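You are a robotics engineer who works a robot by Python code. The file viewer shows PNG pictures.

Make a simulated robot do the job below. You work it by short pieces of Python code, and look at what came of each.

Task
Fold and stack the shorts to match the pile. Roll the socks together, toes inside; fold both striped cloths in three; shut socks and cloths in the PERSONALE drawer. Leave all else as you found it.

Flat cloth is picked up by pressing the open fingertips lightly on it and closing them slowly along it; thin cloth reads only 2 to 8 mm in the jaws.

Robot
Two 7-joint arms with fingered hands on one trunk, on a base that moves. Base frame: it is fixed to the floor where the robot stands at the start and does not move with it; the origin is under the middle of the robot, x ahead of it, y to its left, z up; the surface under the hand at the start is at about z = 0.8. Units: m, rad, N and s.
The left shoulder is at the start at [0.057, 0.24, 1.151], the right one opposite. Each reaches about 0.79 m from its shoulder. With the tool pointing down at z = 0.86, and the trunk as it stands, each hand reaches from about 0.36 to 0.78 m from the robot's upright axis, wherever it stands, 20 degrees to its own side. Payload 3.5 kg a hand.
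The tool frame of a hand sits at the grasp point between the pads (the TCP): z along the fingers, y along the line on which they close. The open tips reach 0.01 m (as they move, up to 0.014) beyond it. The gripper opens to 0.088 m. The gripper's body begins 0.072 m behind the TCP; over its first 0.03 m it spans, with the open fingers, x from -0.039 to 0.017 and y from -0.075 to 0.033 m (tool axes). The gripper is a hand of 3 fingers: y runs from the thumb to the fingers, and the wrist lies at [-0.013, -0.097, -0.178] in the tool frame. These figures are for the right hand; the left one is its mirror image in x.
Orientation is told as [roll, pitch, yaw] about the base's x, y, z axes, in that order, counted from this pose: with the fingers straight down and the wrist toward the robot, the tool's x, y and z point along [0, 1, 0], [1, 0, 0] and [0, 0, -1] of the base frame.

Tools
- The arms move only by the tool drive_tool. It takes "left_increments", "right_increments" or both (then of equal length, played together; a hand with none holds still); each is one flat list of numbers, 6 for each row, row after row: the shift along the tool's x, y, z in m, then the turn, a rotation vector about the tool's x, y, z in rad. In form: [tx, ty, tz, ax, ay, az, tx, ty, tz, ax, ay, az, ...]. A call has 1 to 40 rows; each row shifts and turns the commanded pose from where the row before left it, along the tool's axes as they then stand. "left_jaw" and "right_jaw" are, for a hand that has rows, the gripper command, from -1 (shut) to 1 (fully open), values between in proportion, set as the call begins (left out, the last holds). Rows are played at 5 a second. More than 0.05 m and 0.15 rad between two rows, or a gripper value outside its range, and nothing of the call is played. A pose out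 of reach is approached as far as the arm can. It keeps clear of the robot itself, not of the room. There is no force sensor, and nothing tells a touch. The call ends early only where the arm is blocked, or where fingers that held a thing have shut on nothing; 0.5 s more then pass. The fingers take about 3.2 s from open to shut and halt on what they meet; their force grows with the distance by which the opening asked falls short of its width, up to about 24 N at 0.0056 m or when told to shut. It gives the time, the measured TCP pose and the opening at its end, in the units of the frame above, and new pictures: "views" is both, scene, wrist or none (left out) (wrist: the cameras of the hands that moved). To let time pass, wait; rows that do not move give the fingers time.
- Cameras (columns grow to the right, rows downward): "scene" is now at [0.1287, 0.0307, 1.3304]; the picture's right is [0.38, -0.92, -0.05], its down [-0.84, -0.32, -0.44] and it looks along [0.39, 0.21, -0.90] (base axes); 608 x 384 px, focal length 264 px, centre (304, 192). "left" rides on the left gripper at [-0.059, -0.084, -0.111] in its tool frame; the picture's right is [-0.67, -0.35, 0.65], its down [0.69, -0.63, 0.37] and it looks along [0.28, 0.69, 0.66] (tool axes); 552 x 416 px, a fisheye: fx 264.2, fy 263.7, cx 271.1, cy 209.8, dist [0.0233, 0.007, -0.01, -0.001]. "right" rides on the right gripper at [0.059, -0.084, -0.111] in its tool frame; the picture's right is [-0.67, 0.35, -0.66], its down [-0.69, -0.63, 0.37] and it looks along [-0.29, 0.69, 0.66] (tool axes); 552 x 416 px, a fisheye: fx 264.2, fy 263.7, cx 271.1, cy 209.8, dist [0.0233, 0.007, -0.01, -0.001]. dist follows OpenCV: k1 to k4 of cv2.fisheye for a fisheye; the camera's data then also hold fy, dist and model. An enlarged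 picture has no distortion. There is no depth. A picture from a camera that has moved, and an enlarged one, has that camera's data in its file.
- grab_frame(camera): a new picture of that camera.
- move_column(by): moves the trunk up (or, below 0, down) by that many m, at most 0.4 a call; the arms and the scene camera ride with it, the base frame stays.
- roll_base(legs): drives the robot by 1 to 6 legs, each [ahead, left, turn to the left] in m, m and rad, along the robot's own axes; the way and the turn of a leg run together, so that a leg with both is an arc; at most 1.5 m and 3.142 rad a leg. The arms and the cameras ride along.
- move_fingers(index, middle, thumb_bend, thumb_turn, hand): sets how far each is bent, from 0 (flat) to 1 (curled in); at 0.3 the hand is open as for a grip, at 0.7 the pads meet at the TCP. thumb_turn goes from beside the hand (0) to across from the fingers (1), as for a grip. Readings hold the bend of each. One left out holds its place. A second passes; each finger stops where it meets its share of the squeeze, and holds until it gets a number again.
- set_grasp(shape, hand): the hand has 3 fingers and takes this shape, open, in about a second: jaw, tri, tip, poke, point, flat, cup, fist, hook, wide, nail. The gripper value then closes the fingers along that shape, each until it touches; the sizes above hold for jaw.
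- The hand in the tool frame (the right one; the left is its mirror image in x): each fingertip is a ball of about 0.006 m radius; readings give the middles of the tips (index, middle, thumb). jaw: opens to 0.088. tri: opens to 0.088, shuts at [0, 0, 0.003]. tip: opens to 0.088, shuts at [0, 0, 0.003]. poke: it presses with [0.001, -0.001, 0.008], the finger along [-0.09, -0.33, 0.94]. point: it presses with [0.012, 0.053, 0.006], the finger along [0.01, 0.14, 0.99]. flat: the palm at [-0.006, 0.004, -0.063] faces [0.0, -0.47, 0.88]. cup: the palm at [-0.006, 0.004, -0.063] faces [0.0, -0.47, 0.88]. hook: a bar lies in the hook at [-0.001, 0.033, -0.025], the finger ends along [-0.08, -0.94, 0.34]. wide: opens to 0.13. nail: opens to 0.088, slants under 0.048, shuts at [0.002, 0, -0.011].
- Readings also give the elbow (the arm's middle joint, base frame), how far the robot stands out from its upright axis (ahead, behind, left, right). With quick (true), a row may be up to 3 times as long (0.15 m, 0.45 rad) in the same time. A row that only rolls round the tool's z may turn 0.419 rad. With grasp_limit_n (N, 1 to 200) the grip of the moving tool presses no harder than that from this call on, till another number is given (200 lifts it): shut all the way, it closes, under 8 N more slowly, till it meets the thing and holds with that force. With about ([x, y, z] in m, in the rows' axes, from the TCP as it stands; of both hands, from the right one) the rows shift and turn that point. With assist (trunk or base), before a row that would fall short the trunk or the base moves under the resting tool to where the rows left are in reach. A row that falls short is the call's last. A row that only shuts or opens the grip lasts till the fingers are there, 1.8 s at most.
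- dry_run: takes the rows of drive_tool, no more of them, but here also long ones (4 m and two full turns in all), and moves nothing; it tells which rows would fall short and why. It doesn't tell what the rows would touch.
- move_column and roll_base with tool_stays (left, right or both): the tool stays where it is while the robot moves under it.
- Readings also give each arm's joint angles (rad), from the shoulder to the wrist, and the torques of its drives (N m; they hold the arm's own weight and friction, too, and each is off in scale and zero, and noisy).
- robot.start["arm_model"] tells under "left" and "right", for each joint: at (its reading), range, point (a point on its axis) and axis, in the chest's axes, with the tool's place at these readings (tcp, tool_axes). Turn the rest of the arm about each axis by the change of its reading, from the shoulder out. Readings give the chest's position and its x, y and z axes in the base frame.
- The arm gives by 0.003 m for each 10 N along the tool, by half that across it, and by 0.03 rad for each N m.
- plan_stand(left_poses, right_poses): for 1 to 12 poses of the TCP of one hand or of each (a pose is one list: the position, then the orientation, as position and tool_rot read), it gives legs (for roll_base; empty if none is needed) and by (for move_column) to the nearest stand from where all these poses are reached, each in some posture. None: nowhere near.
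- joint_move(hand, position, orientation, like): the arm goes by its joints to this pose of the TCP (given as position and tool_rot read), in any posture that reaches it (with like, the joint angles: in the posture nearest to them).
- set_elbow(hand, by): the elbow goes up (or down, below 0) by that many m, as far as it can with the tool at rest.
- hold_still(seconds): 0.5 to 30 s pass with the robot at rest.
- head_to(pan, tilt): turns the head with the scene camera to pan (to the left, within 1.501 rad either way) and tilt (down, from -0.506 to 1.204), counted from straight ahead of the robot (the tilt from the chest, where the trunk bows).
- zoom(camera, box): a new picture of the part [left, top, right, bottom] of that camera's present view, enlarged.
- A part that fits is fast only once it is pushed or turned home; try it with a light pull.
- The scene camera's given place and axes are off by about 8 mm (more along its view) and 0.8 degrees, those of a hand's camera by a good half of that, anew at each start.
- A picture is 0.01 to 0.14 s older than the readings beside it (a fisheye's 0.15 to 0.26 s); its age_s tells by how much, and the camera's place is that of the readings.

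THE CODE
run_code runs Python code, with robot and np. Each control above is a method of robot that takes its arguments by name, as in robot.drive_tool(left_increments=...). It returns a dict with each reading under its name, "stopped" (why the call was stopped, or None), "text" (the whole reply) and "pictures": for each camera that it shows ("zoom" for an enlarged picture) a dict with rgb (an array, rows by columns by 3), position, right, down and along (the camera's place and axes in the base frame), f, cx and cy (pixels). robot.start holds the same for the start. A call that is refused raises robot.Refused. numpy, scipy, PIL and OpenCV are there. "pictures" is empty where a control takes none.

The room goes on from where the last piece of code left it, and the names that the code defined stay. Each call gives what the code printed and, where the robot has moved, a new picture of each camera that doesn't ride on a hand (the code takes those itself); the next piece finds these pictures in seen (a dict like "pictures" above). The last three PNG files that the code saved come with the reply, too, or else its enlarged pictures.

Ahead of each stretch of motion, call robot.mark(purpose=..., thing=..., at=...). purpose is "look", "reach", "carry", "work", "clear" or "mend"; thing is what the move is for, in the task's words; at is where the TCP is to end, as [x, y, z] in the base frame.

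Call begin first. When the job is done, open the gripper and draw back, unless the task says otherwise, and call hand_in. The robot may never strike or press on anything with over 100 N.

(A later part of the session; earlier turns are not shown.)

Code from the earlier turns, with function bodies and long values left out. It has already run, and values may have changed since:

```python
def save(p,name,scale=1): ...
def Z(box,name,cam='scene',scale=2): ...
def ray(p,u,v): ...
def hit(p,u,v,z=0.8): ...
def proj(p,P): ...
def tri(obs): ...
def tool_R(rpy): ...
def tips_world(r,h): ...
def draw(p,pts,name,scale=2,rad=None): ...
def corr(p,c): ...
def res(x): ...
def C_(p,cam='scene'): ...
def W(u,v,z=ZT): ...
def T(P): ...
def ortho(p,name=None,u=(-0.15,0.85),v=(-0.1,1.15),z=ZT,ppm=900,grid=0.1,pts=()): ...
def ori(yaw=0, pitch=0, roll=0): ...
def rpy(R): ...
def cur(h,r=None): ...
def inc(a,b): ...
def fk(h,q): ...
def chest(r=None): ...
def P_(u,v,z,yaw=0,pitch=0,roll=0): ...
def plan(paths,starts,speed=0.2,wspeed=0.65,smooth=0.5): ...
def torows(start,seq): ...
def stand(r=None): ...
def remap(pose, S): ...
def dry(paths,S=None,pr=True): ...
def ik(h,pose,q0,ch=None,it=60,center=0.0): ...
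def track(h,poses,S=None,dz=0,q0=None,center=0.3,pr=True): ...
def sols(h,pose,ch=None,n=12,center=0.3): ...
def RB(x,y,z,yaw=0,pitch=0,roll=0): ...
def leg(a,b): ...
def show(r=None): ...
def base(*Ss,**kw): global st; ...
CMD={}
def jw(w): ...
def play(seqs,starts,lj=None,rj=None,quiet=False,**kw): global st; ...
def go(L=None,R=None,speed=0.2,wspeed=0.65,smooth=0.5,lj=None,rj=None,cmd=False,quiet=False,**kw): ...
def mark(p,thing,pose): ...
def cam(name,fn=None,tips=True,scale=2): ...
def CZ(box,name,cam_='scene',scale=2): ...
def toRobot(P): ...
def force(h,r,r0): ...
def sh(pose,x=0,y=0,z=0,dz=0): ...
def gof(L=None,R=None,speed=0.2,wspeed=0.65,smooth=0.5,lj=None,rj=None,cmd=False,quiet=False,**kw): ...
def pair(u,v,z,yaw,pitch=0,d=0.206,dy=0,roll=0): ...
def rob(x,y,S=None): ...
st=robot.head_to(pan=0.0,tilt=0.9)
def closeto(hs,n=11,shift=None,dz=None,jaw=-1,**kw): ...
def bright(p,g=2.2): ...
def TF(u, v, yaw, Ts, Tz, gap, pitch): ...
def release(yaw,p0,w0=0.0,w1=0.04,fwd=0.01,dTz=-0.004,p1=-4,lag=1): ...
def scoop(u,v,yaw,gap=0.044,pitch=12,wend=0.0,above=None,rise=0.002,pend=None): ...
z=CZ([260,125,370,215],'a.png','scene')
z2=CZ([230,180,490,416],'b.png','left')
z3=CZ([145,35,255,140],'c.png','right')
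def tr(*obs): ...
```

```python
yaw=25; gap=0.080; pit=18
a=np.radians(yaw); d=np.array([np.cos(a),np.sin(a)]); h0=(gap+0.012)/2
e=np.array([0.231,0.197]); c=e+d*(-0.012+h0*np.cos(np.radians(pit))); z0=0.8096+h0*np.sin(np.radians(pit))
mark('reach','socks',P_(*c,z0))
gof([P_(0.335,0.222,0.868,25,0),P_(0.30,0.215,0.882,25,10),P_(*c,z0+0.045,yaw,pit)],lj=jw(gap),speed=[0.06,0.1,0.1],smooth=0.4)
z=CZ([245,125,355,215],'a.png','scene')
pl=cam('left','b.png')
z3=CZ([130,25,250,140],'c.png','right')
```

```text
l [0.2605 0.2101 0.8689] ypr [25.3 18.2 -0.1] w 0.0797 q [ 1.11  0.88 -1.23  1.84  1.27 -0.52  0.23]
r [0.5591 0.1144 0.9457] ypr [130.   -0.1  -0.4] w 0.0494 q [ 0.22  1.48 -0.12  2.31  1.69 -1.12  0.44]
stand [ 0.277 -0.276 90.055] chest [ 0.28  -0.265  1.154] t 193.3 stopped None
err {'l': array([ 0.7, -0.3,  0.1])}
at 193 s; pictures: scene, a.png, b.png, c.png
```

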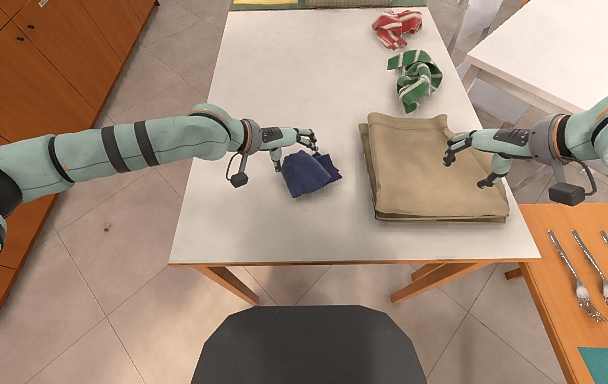

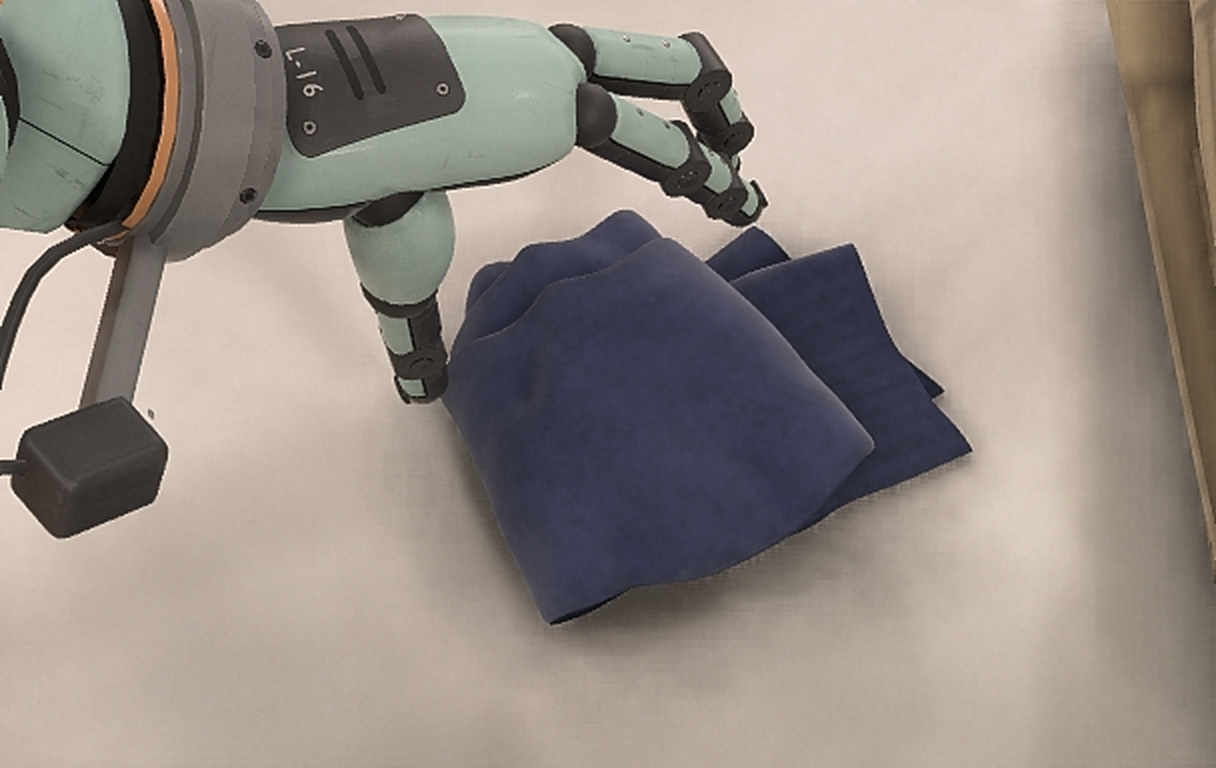

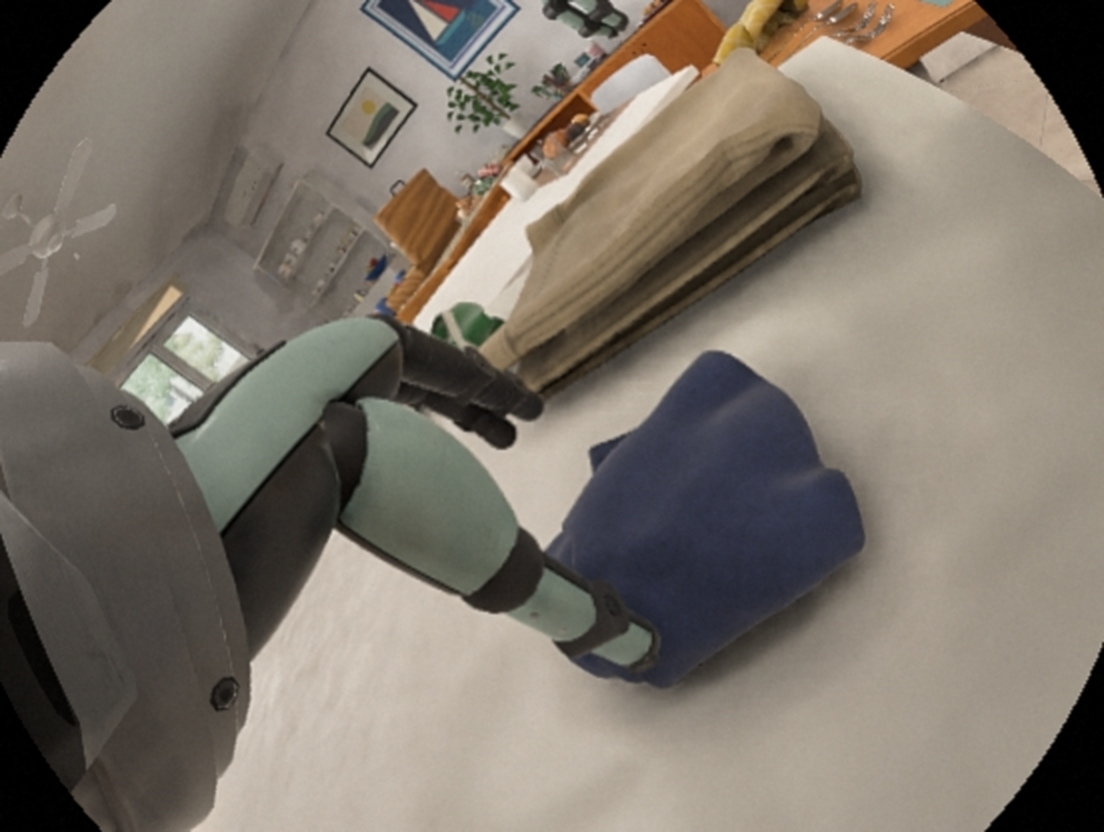

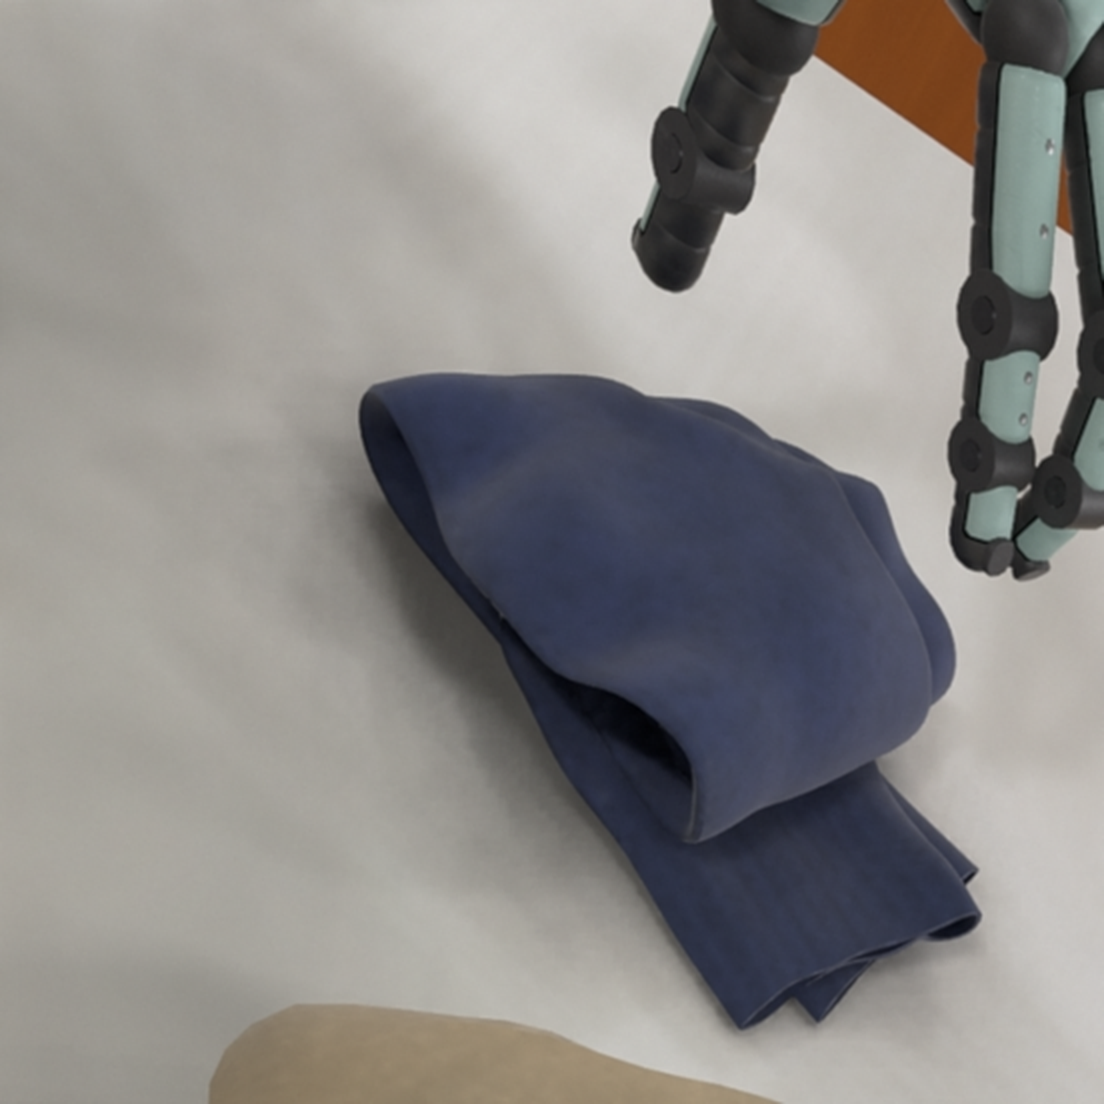

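```python
s0=st
mark('reach','socks',P_(*c,z0))
gof([P_(*c,z0+0.012,yaw,pit),P_(*c,z0,yaw,pit)],speed=[0.07,0.04],smooth=0.3,quiet=True)
print('F',force('left',st,s0).round(1))
wend=0.016; h1=(wend+0.012)/2; p=np.radians(pit)
c1=c+d*(h0-h1-0.004); z1=0.8096+h1*np.sin(p)+0.011
cm=c+d*(h0-h1-0.004)*0.55; zm=0.8096+(h0*0.45+h1*0.55)*np.sin(p)+0.001
mark('work','socks',P_(*c1,z1))
play(plan({'left':[P_(*cm,zm,yaw,pit),P_(*c1,z1,yaw,4)]},{'left':CMD['left']},speed=0.0135,smooth=0.2),dict(CMD),lj=jw(wend))
print('F',force('left',st,s0).round(1))
z=CZ([245,125,355,215],'a.png','scene')
pl=cam('left','b.png')
z3=CZ([130,25,250,140],'c.png','right')
```

```text
F [0.2 0.6 0.5]
l [0.2848 0.222  0.825 ] ypr [24.7  4.   0.4] w 0.0127 q [ 1.25  0.69 -1.35  1.62  1.38 -0.74  0.3 ]
r [0.5593 0.1141 0.9457] ypr [130.   -0.1  -0.4] w 0.0494 q [ 0.22  1.48 -0.12  2.31  1.68 -1.12  0.44]
stand [ 0.277 -0.276 90.055] chest [ 0.28  -0.265  1.154] t 198.0 stopped None
err {'l': array([-0.3, -0.3,  0.1])}
F [-2.8 -2.2  0.7]
at 198 s; pictures: scene, a.png, b.png, c.png
```

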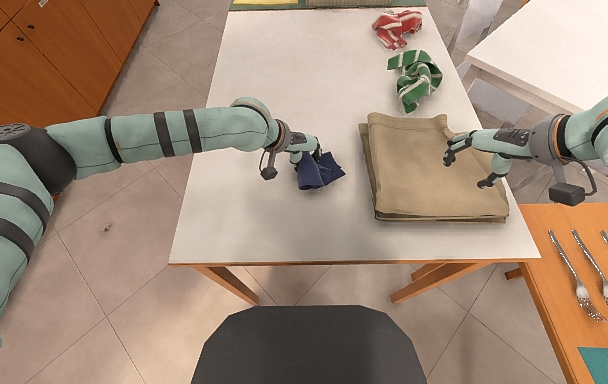

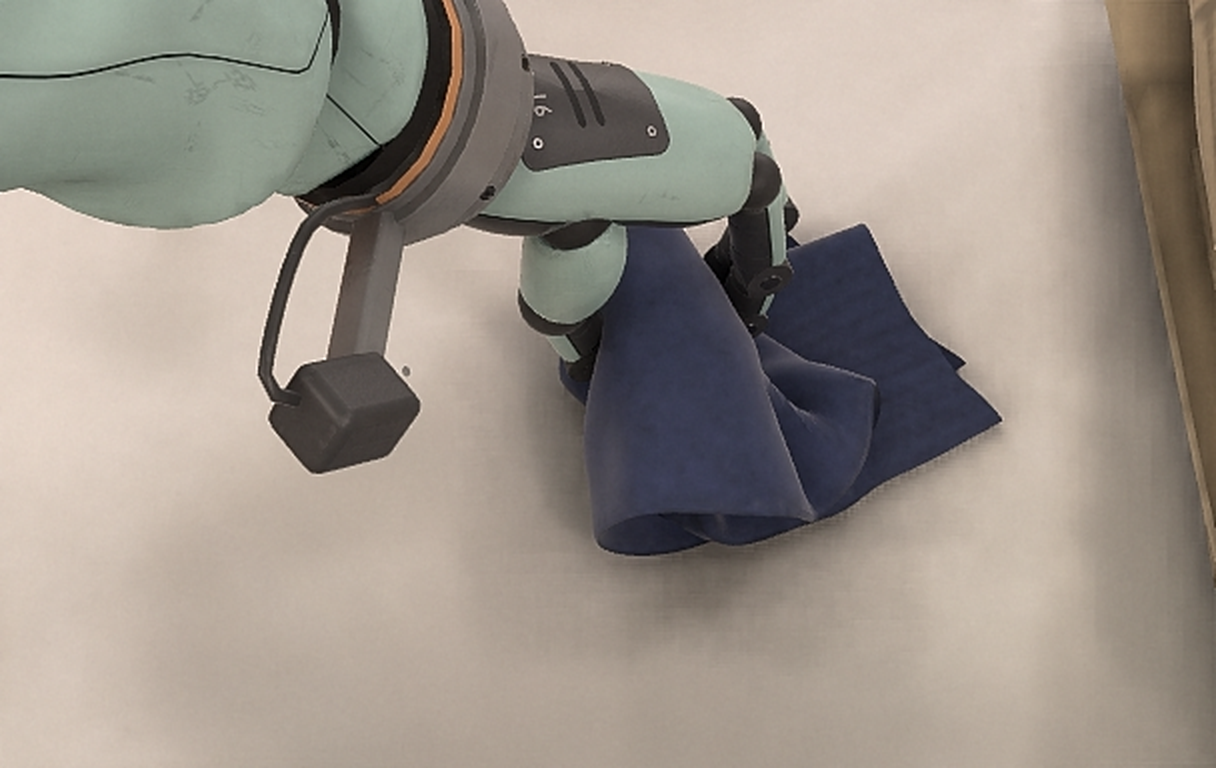

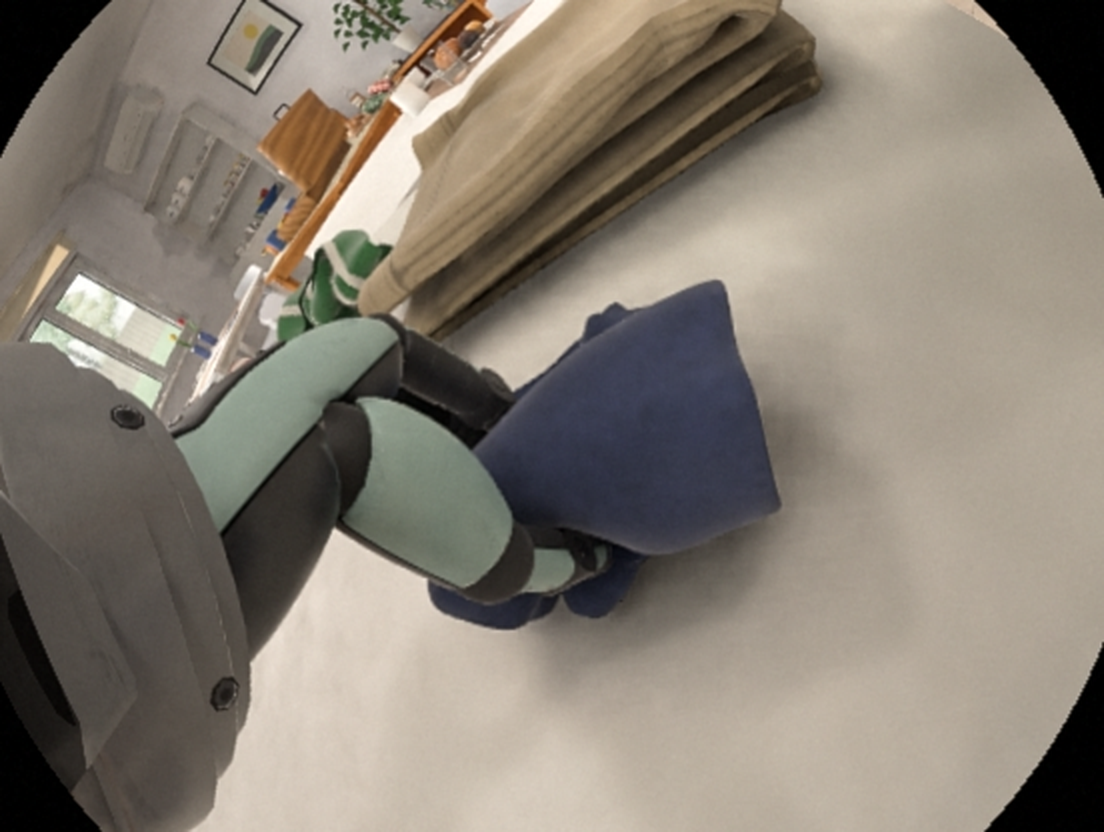

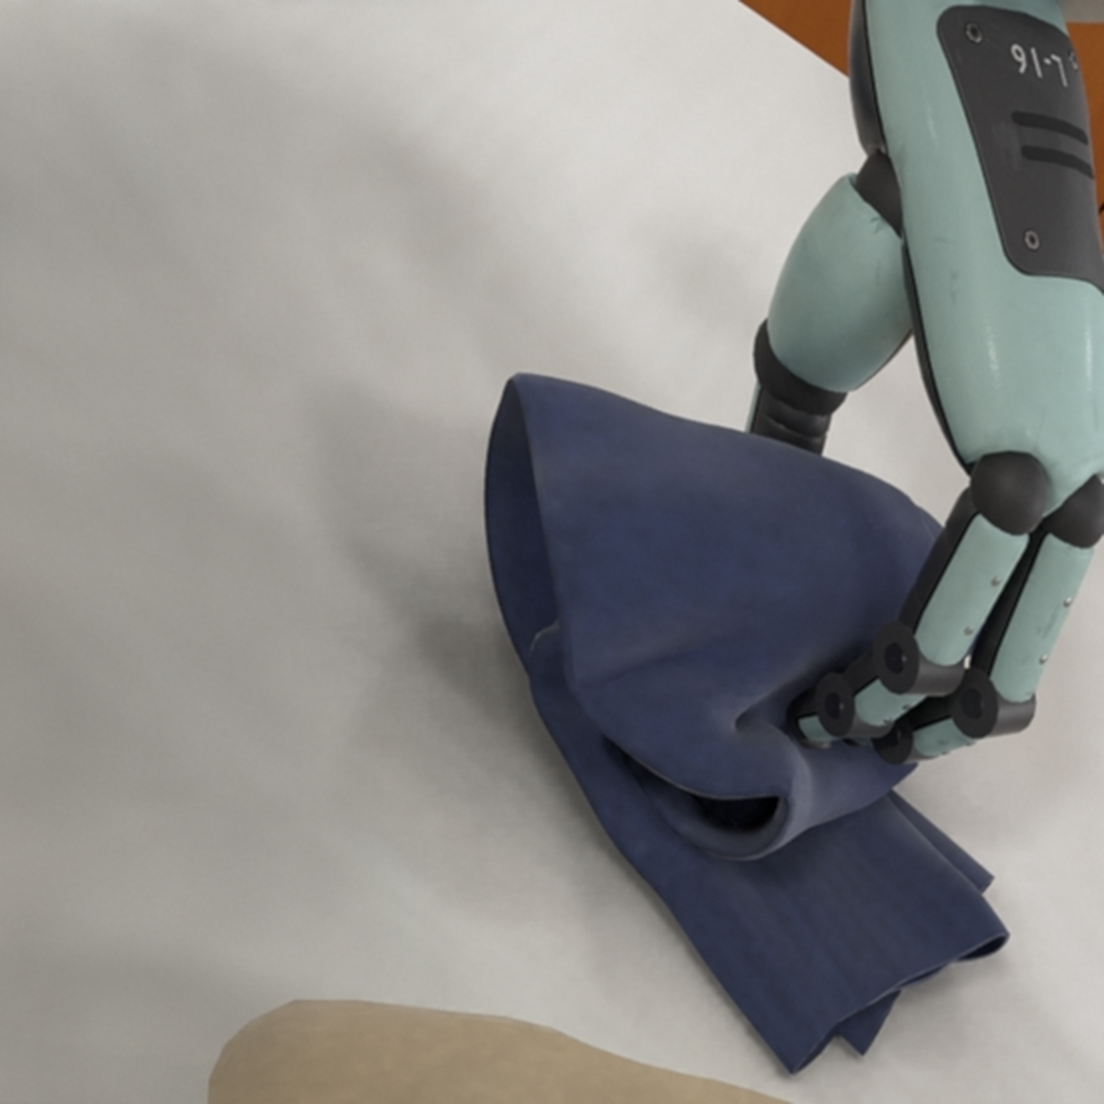

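```python
c2=np.array([0.2848,0.222])
path=[P_(*(c2-d*0.016),0.845,25,-10),P_(*(c2-d*0.026),0.858,25,-30),P_(*(c2-d*0.012),0.854,25,-50),P_(*(c2+d*0.006),0.842,25,-62)]
mark('work','socks',path[-1])
gof(path,speed=0.06,wspeed=0.55,smooth=0.4,cmd=True)
z=CZ([245,125,355,215],'a.png','scene')
pl=cam('left','b.png')
z3=CZ([130,25,250,140],'c.png','right')
```

```text
NOT RUN (13 rows): left hand would fall short: row 12, 13 (row 12: the arm is stretched; short by 0.008 m and 0.07 rad; the last pose is in reach with the trunk moved by -0.15 m; with assist the robot looks for a place from which the rows are in reach)
Traceback (most recent call last):
  File "code86", line 4, in <module>
    gof(path,speed=0.06,wspeed=0.55,smooth=0.4,cmd=True)
    ~~~^^^^^^^^^^^^^^^^^^^^^^^^^^^^^^^^^^^^^^^^^^^^^^^^^
  File "code34", line 10, in gof
    if 'every row' not in t: print('NOT RUN (%d rows):'%n,t); raise SystemExit
                                                              ^^^^^^^^^^^^^^^^
SystemExit
at 198 s; pictures: scene
```

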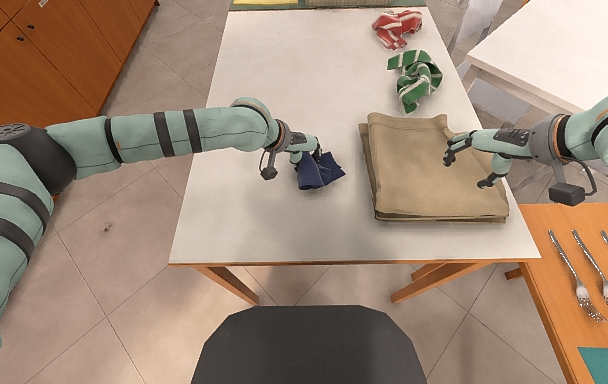

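```python
off=np.array([0.0,-0.008])
path=[P_(*(c2-d*0.03+off*0.6),0.842,25,-8),P_(*(c2-d*0.058+off),0.858,25,-30),P_(*(c2-d*0.044+off),0.854,25,-50),P_(*(c2-d*0.024+off),0.842,25,-62)]
mark('work','socks',path[-1])
gof(path,speed=0.06,wspeed=0.55,smooth=0.4,cmd=True)
z=CZ([235,125,345,215],'a.png','scene')
pl=cam('left','b.png')
z3=CZ([120,15,240,130],'c.png','right')
```

```text
l [0.2632 0.2045 0.8421] ypr [ 25.3 -61.9   0.3] w 0.012 q [ 1.62 -0.04 -1.7   0.54  2.38 -2.01  0.42]
r [0.5595 0.1143 0.9456] ypr [130.   -0.1  -0.4] w 0.0494 q [ 0.22  1.48 -0.12  2.31  1.68 -1.12  0.45]
stand [ 0.277 -0.276 90.055] chest [ 0.282 -0.265  1.154] t 201.7 stopped None
err {'l': array([0.2, 0.6, 0.1])}
at 202 s; pictures: scene, a.png, b.png, c.png
```

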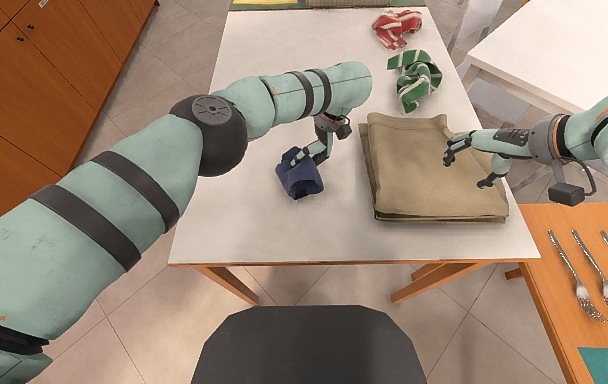

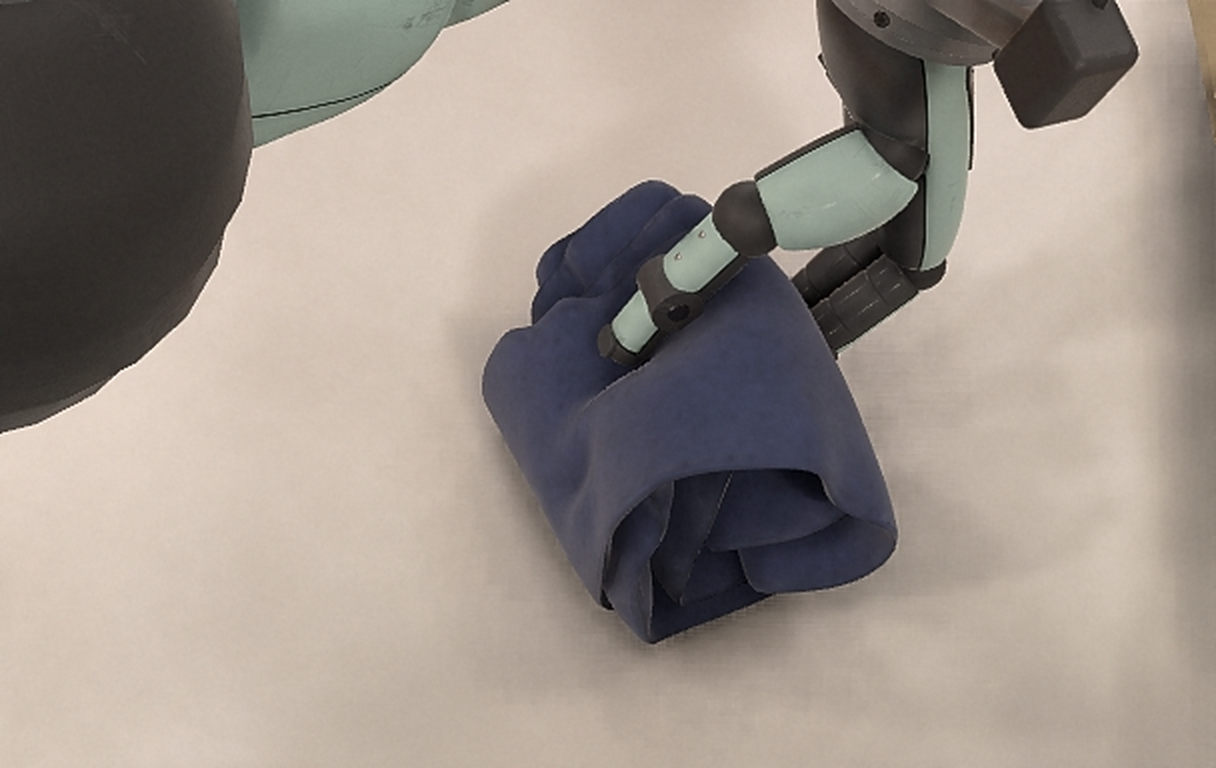

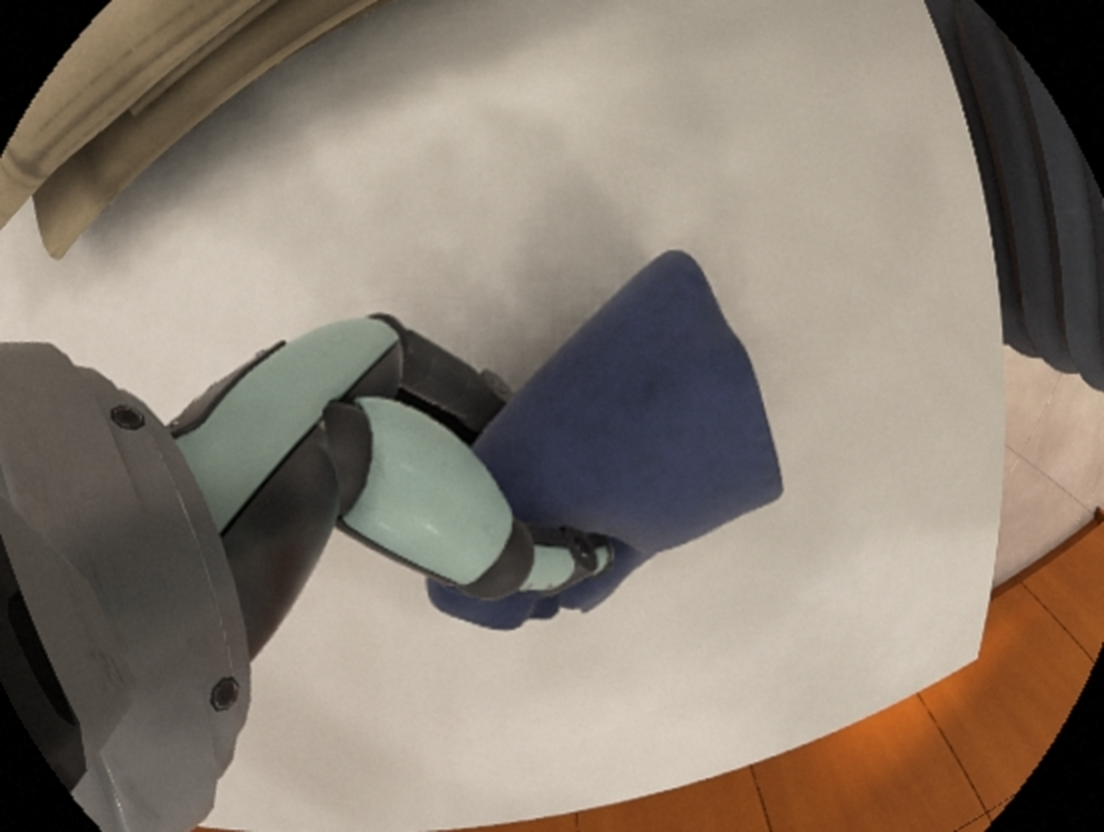

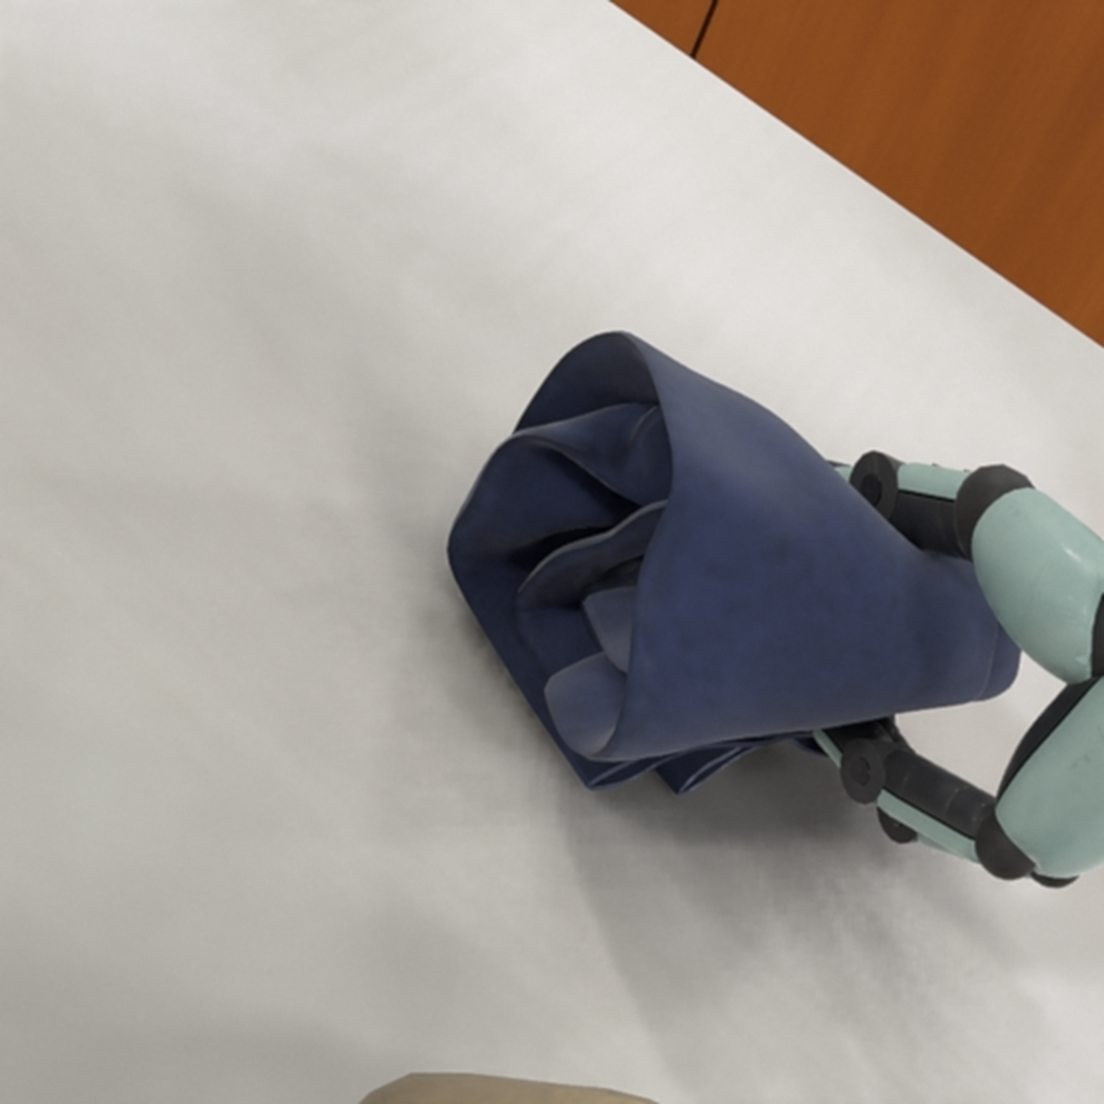

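```python
print(T(tips_world(st,'left')).round(3))
mark('work','socks',P_(0.32,0.23,0.845))
release(25,-62,w0=0.014,w1=0.058,fwd=0.028,dTz=-0.004)
print(T(tips_world(st,'left')).round(3))
z=CZ([235,125,345,215],'a.png','scene')
pl=cam('left','b.png')
z3=CZ([120,15,240,130],'c.png','right')
```

```text
[[0.267 0.201 0.83 ]
 [0.262 0.213 0.829]
 [0.254 0.2   0.856]]
l [0.3105 0.2253 0.8522] ypr [24.7 -4.2 -0.2] w 0.0569 q [ 1.42  0.59 -1.41  1.53  1.57 -0.92  0.38]
r [0.5593 0.1143 0.9457] ypr [130.   -0.1  -0.4] w 0.0494 q [ 0.22  1.48 -0.12  2.31  1.68 -1.12  0.44]
stand [ 0.277 -0.276 90.055] chest [ 0.281 -0.265  1.154] t 204.8 stopped None
err {'l': array([-0.6, -1.4,  0. ])}
[[0.343 0.235 0.846]
 [0.339 0.248 0.846]
 [0.278 0.21  0.852]]
at 205 s; pictures: scene, a.png, b.png, c.png
```

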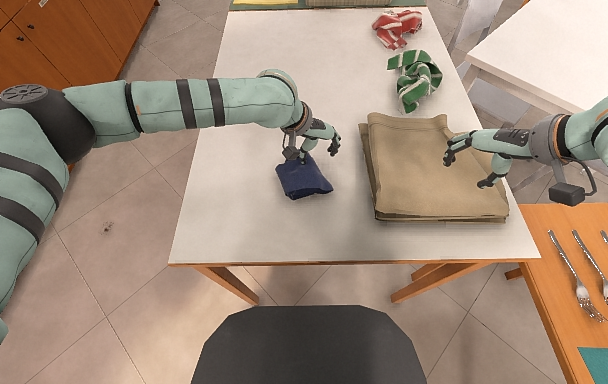

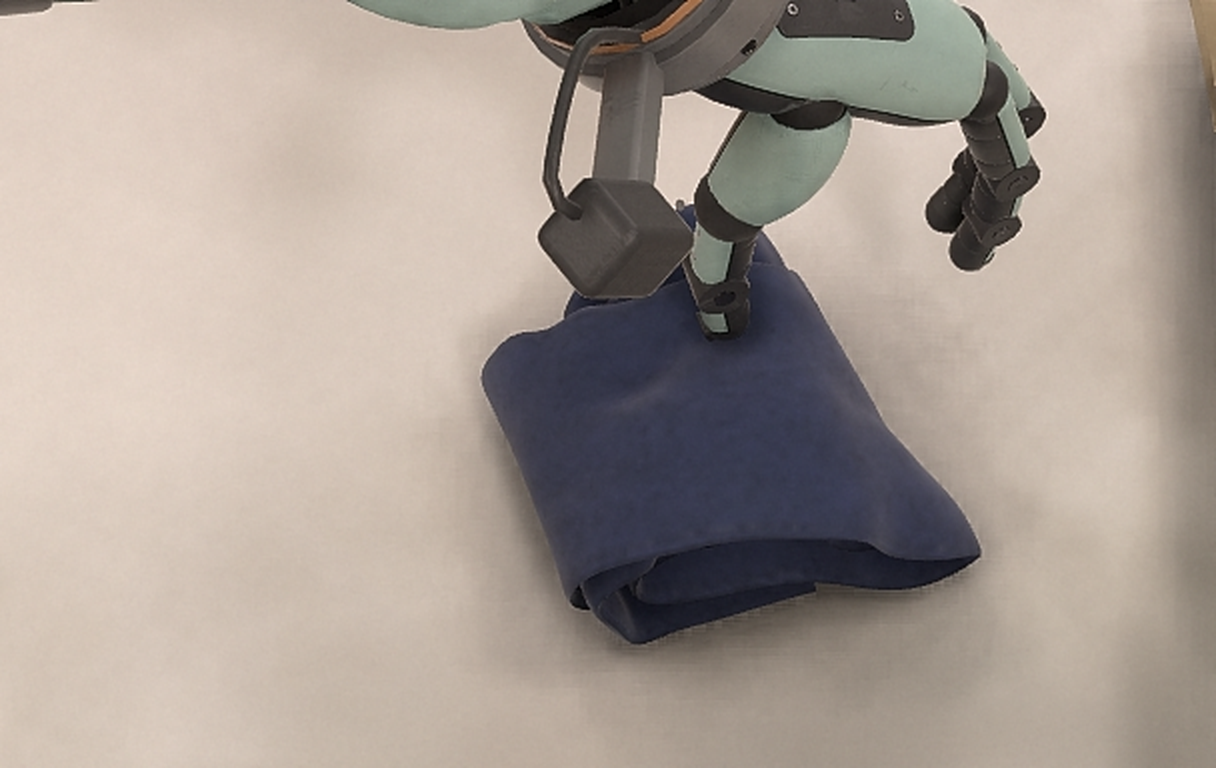

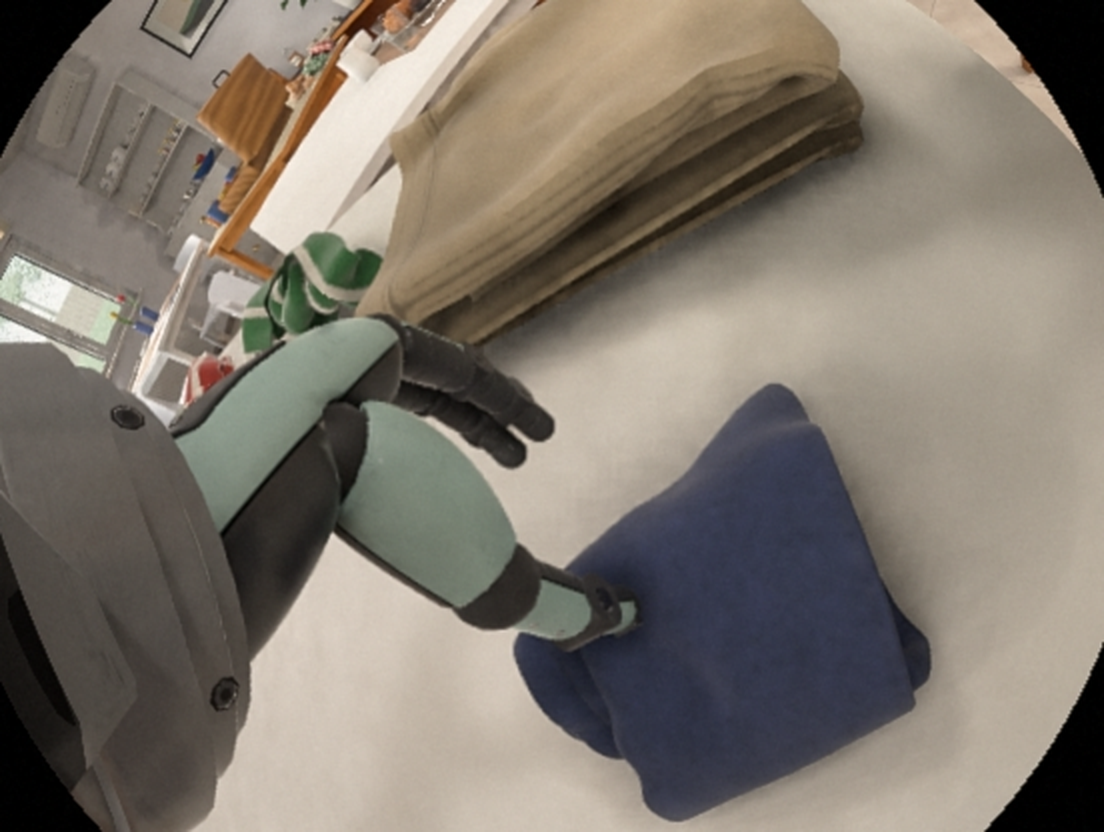

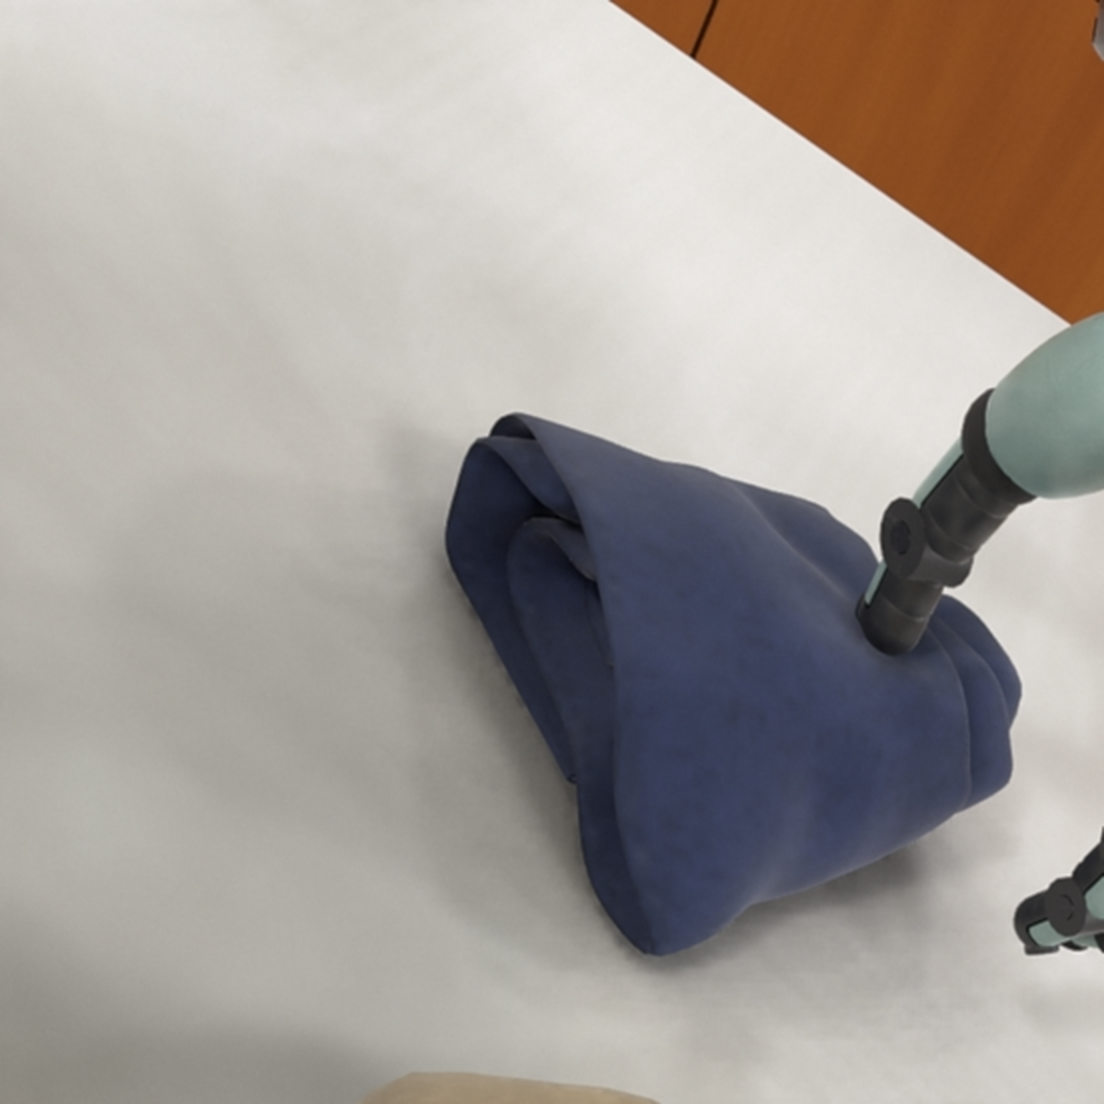

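```python
S=(-0.26,0.62,0)
for pit in (0,20,35):
  for uu in (0.50,0.54,0.58,0.62,0.66):
    t=dry({'right':[P_(uu,0.42,0.815,0,pit)]},S,pr=False)
    print(pit,uu,t[t.find('short by'):][:170] if 'short' in t else t[:60])
```

```text
0 0.5 short by 0.028 m and 0.052 rad; the last pose is in reach with the trunk moved by -0.15 m; with assist the robot looks for a place from which the rows are in reach)
0 0.54 short by 0.068 m and 0.105 rad; the last pose is in reach with the trunk moved by -0.2 m; with assist the robot looks for a place from which the rows are in reach)
0 0.58 short by 0.108 m and 0.157 rad; the last pose is in reach with the trunk moved by -0.2 m; with assist the robot looks for a place from which the rows are in reach)
0 0.62 short by 0.149 m and 0.209 rad; no clear posture reaches the last pose from here; it does with the base 0.1 m ahead and 0.0 to the left and the trunk moved by -0.15; with
0 0.66 short by 0.189 m and 0.227 rad; no clear posture reaches the last pose from here; it does with the base 0.2 m ahead and 0.0 to the left and the trunk moved by -0.15; with
20 0.5 every row is in reach
20 0.54 short by 0.028 m and 0.052 rad; the last pose is in reach with the trunk moved by -0.1 m; with assist the robot looks for a place from which the rows are in reach)
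20 0.58 short by 0.07 m and 0.105 rad; the last pose is in reach with the trunk moved by -0.2 m; with assist the robot looks for a place from which the rows are in reach)
20 0.62 short by 0.113 m and 0.175 rad; the last pose is in reach with the trunk moved by -0.15 m; with assist the robot looks for a place from which the rows are in reach)
20 0.66 short by 0.154 m and 0.209 rad; no clear posture reaches the last pose from here; it does with the base 0.1 m ahead and 0.0 to the left and the trunk moved by -0.15; with
35 0.5 every row is in reach
35 0.54 short by 0.018 m and 0.035 rad; the last pose is in reach with the trunk moved by -0.1 m; with assist the robot looks for a place from which the rows are in reach)
35 0.58 short by 0.055 m and 0.105 rad; the last pose is in reach with the trunk moved by -0.15 m; with assist the robot looks for a place from which the rows are in reach)
35 0.62 short by 0.096 m and 0.175 rad; the last pose is in reach with the trunk moved by -0.2 m; with assist the robot looks for a place from which the rows are in reach)
35 0.66 short by 0.137 m and 0.227 rad; the last pose is in reach with the trunk moved by -0.2 m; with assist the robot looks for a place from which the rows are in reach)
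at 205 s; pictures: scene
```

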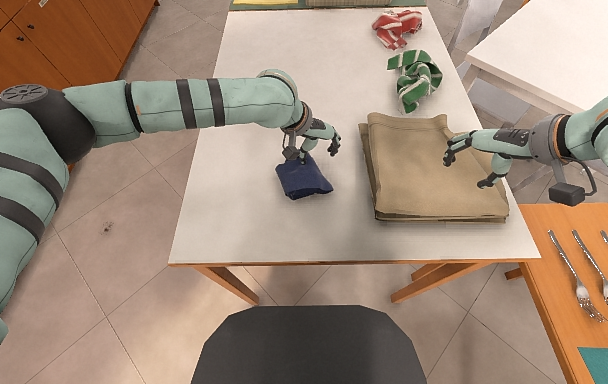

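```python
g1=CZ([372,42,462,118],'a.png','scene')
r1=CZ([360,2,440,56],'b.png','scene')
```

```text
at 205 s; pictures: a.png, b.png
```

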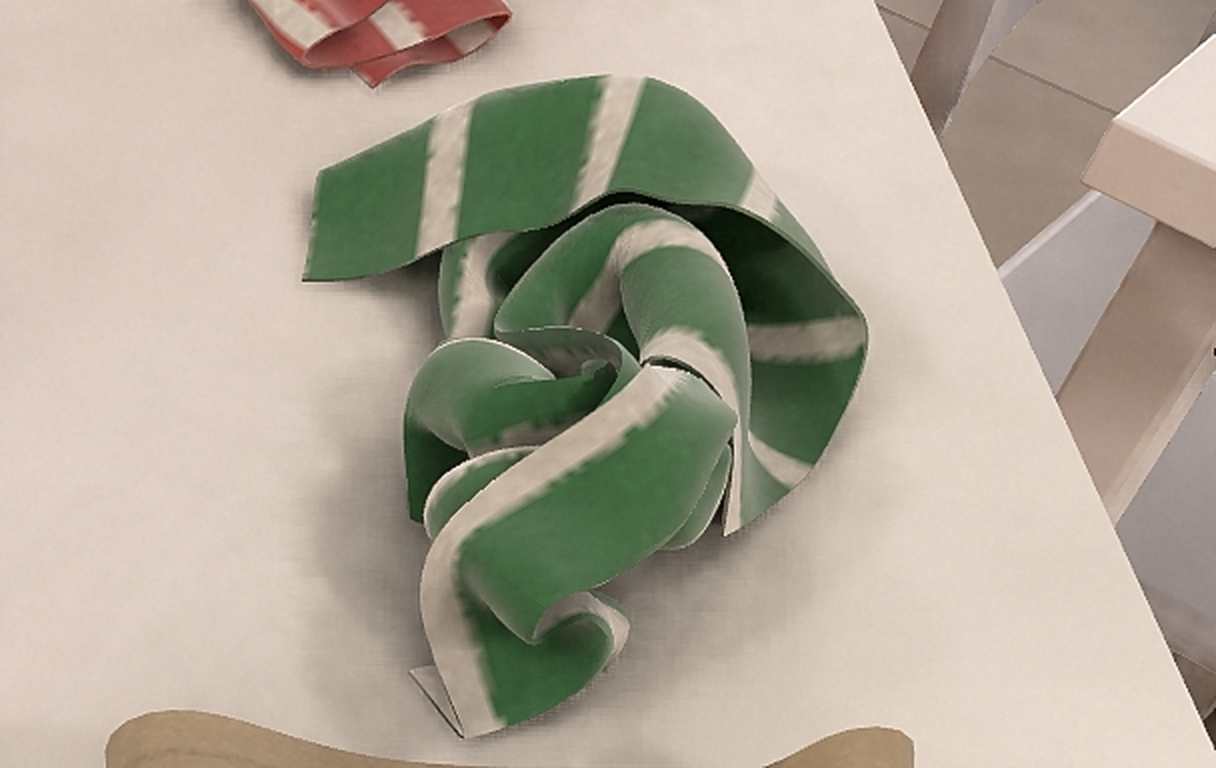

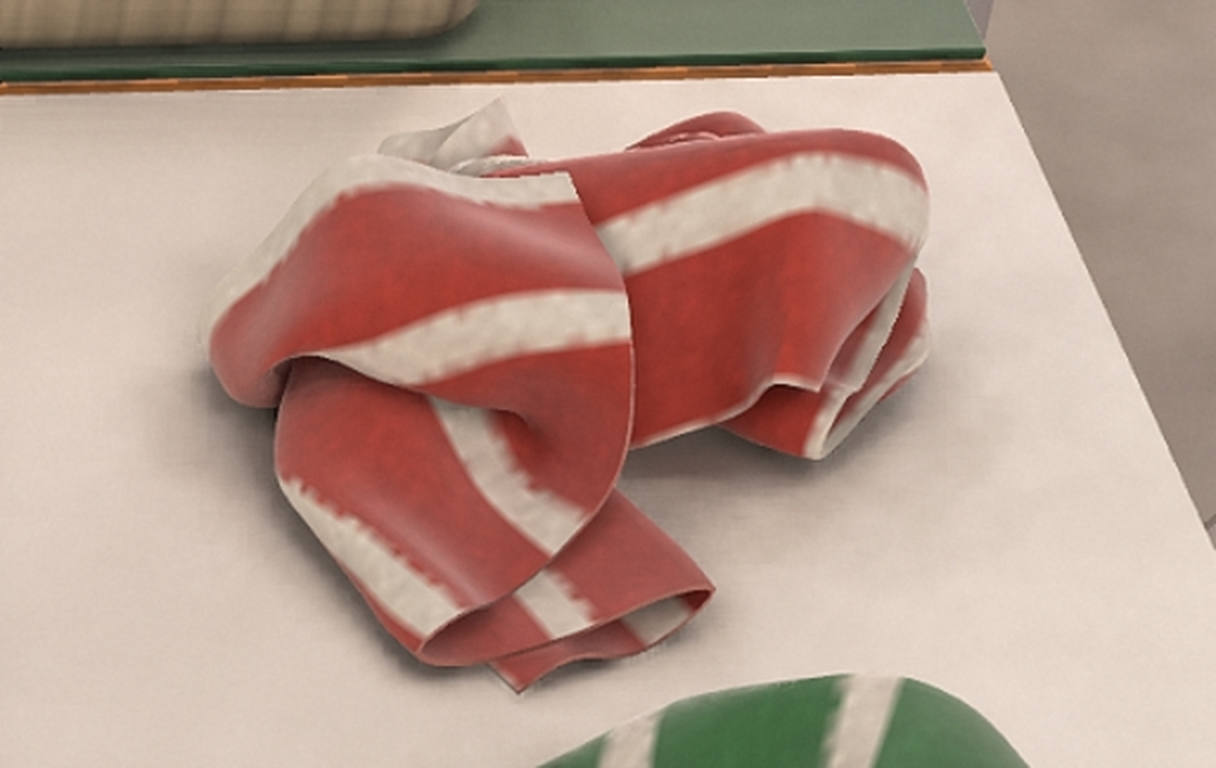

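```python
S=stand()
Lr=P_(*rob(0.47,0.20),0.985,S[2]-15,5); Rr=P_(*rob(0.47,-0.20),0.985,S[2]+15,5)
mark('clear','socks',Lr)
r0=cur('right')
gof([P_(0.305,0.222,0.885,27,-2),Lr],[sh(r0,dz=0.01),Rr],speed=[0.08,0.2],wspeed=0.65,smooth=0.5,lj=jw(0.05),rj=jw(0.05))
zs=CZ([235,125,345,215],'a.png','scene')
mark('reach','green striped cloth',P_(0.54,0.59,0.85))
base((-0.04,-0.32,80),(-0.335,-0.04,45),(-0.335,0.25,22))
p=cam('scene','b.png')
```

```text
l [0.0766 0.1927 0.9845] ypr [75.1  5.1  0.2] w 0.0492 q [ 1.39  1.44 -1.26  2.3   1.26 -1.19  1.49]
r [0.4764 0.1942 0.9846] ypr [104.8   4.9   0. ] w 0.0494 q [ 0.86  1.17 -0.57  2.28  1.38 -1.63  1.39]
stand [ 0.277 -0.276 90.055] chest [ 0.279 -0.265  1.154] t 208.3 stopped None
err {'l': array([ 0.4, -0.6, -0.5]), 'r': array([ 0.1,  0.5, -0.4])}
l [0.0277 0.6143 0.9843] ypr [7.2 5.  0.1] w 0.0492 q [ 1.39  1.44 -1.26  2.3   1.26 -1.19  1.49]
r [0.1791 0.2449 0.9845] ypr [36.9  4.8  0. ] w 0.0494 q [ 0.86  1.17 -0.57  2.28  1.38 -1.63  1.39]
stand [-0.337  0.249 22.503] chest [-0.32   0.255  1.154] t 214.7 stopped None
at 215 s; pictures: scene, a.png, b.png
```

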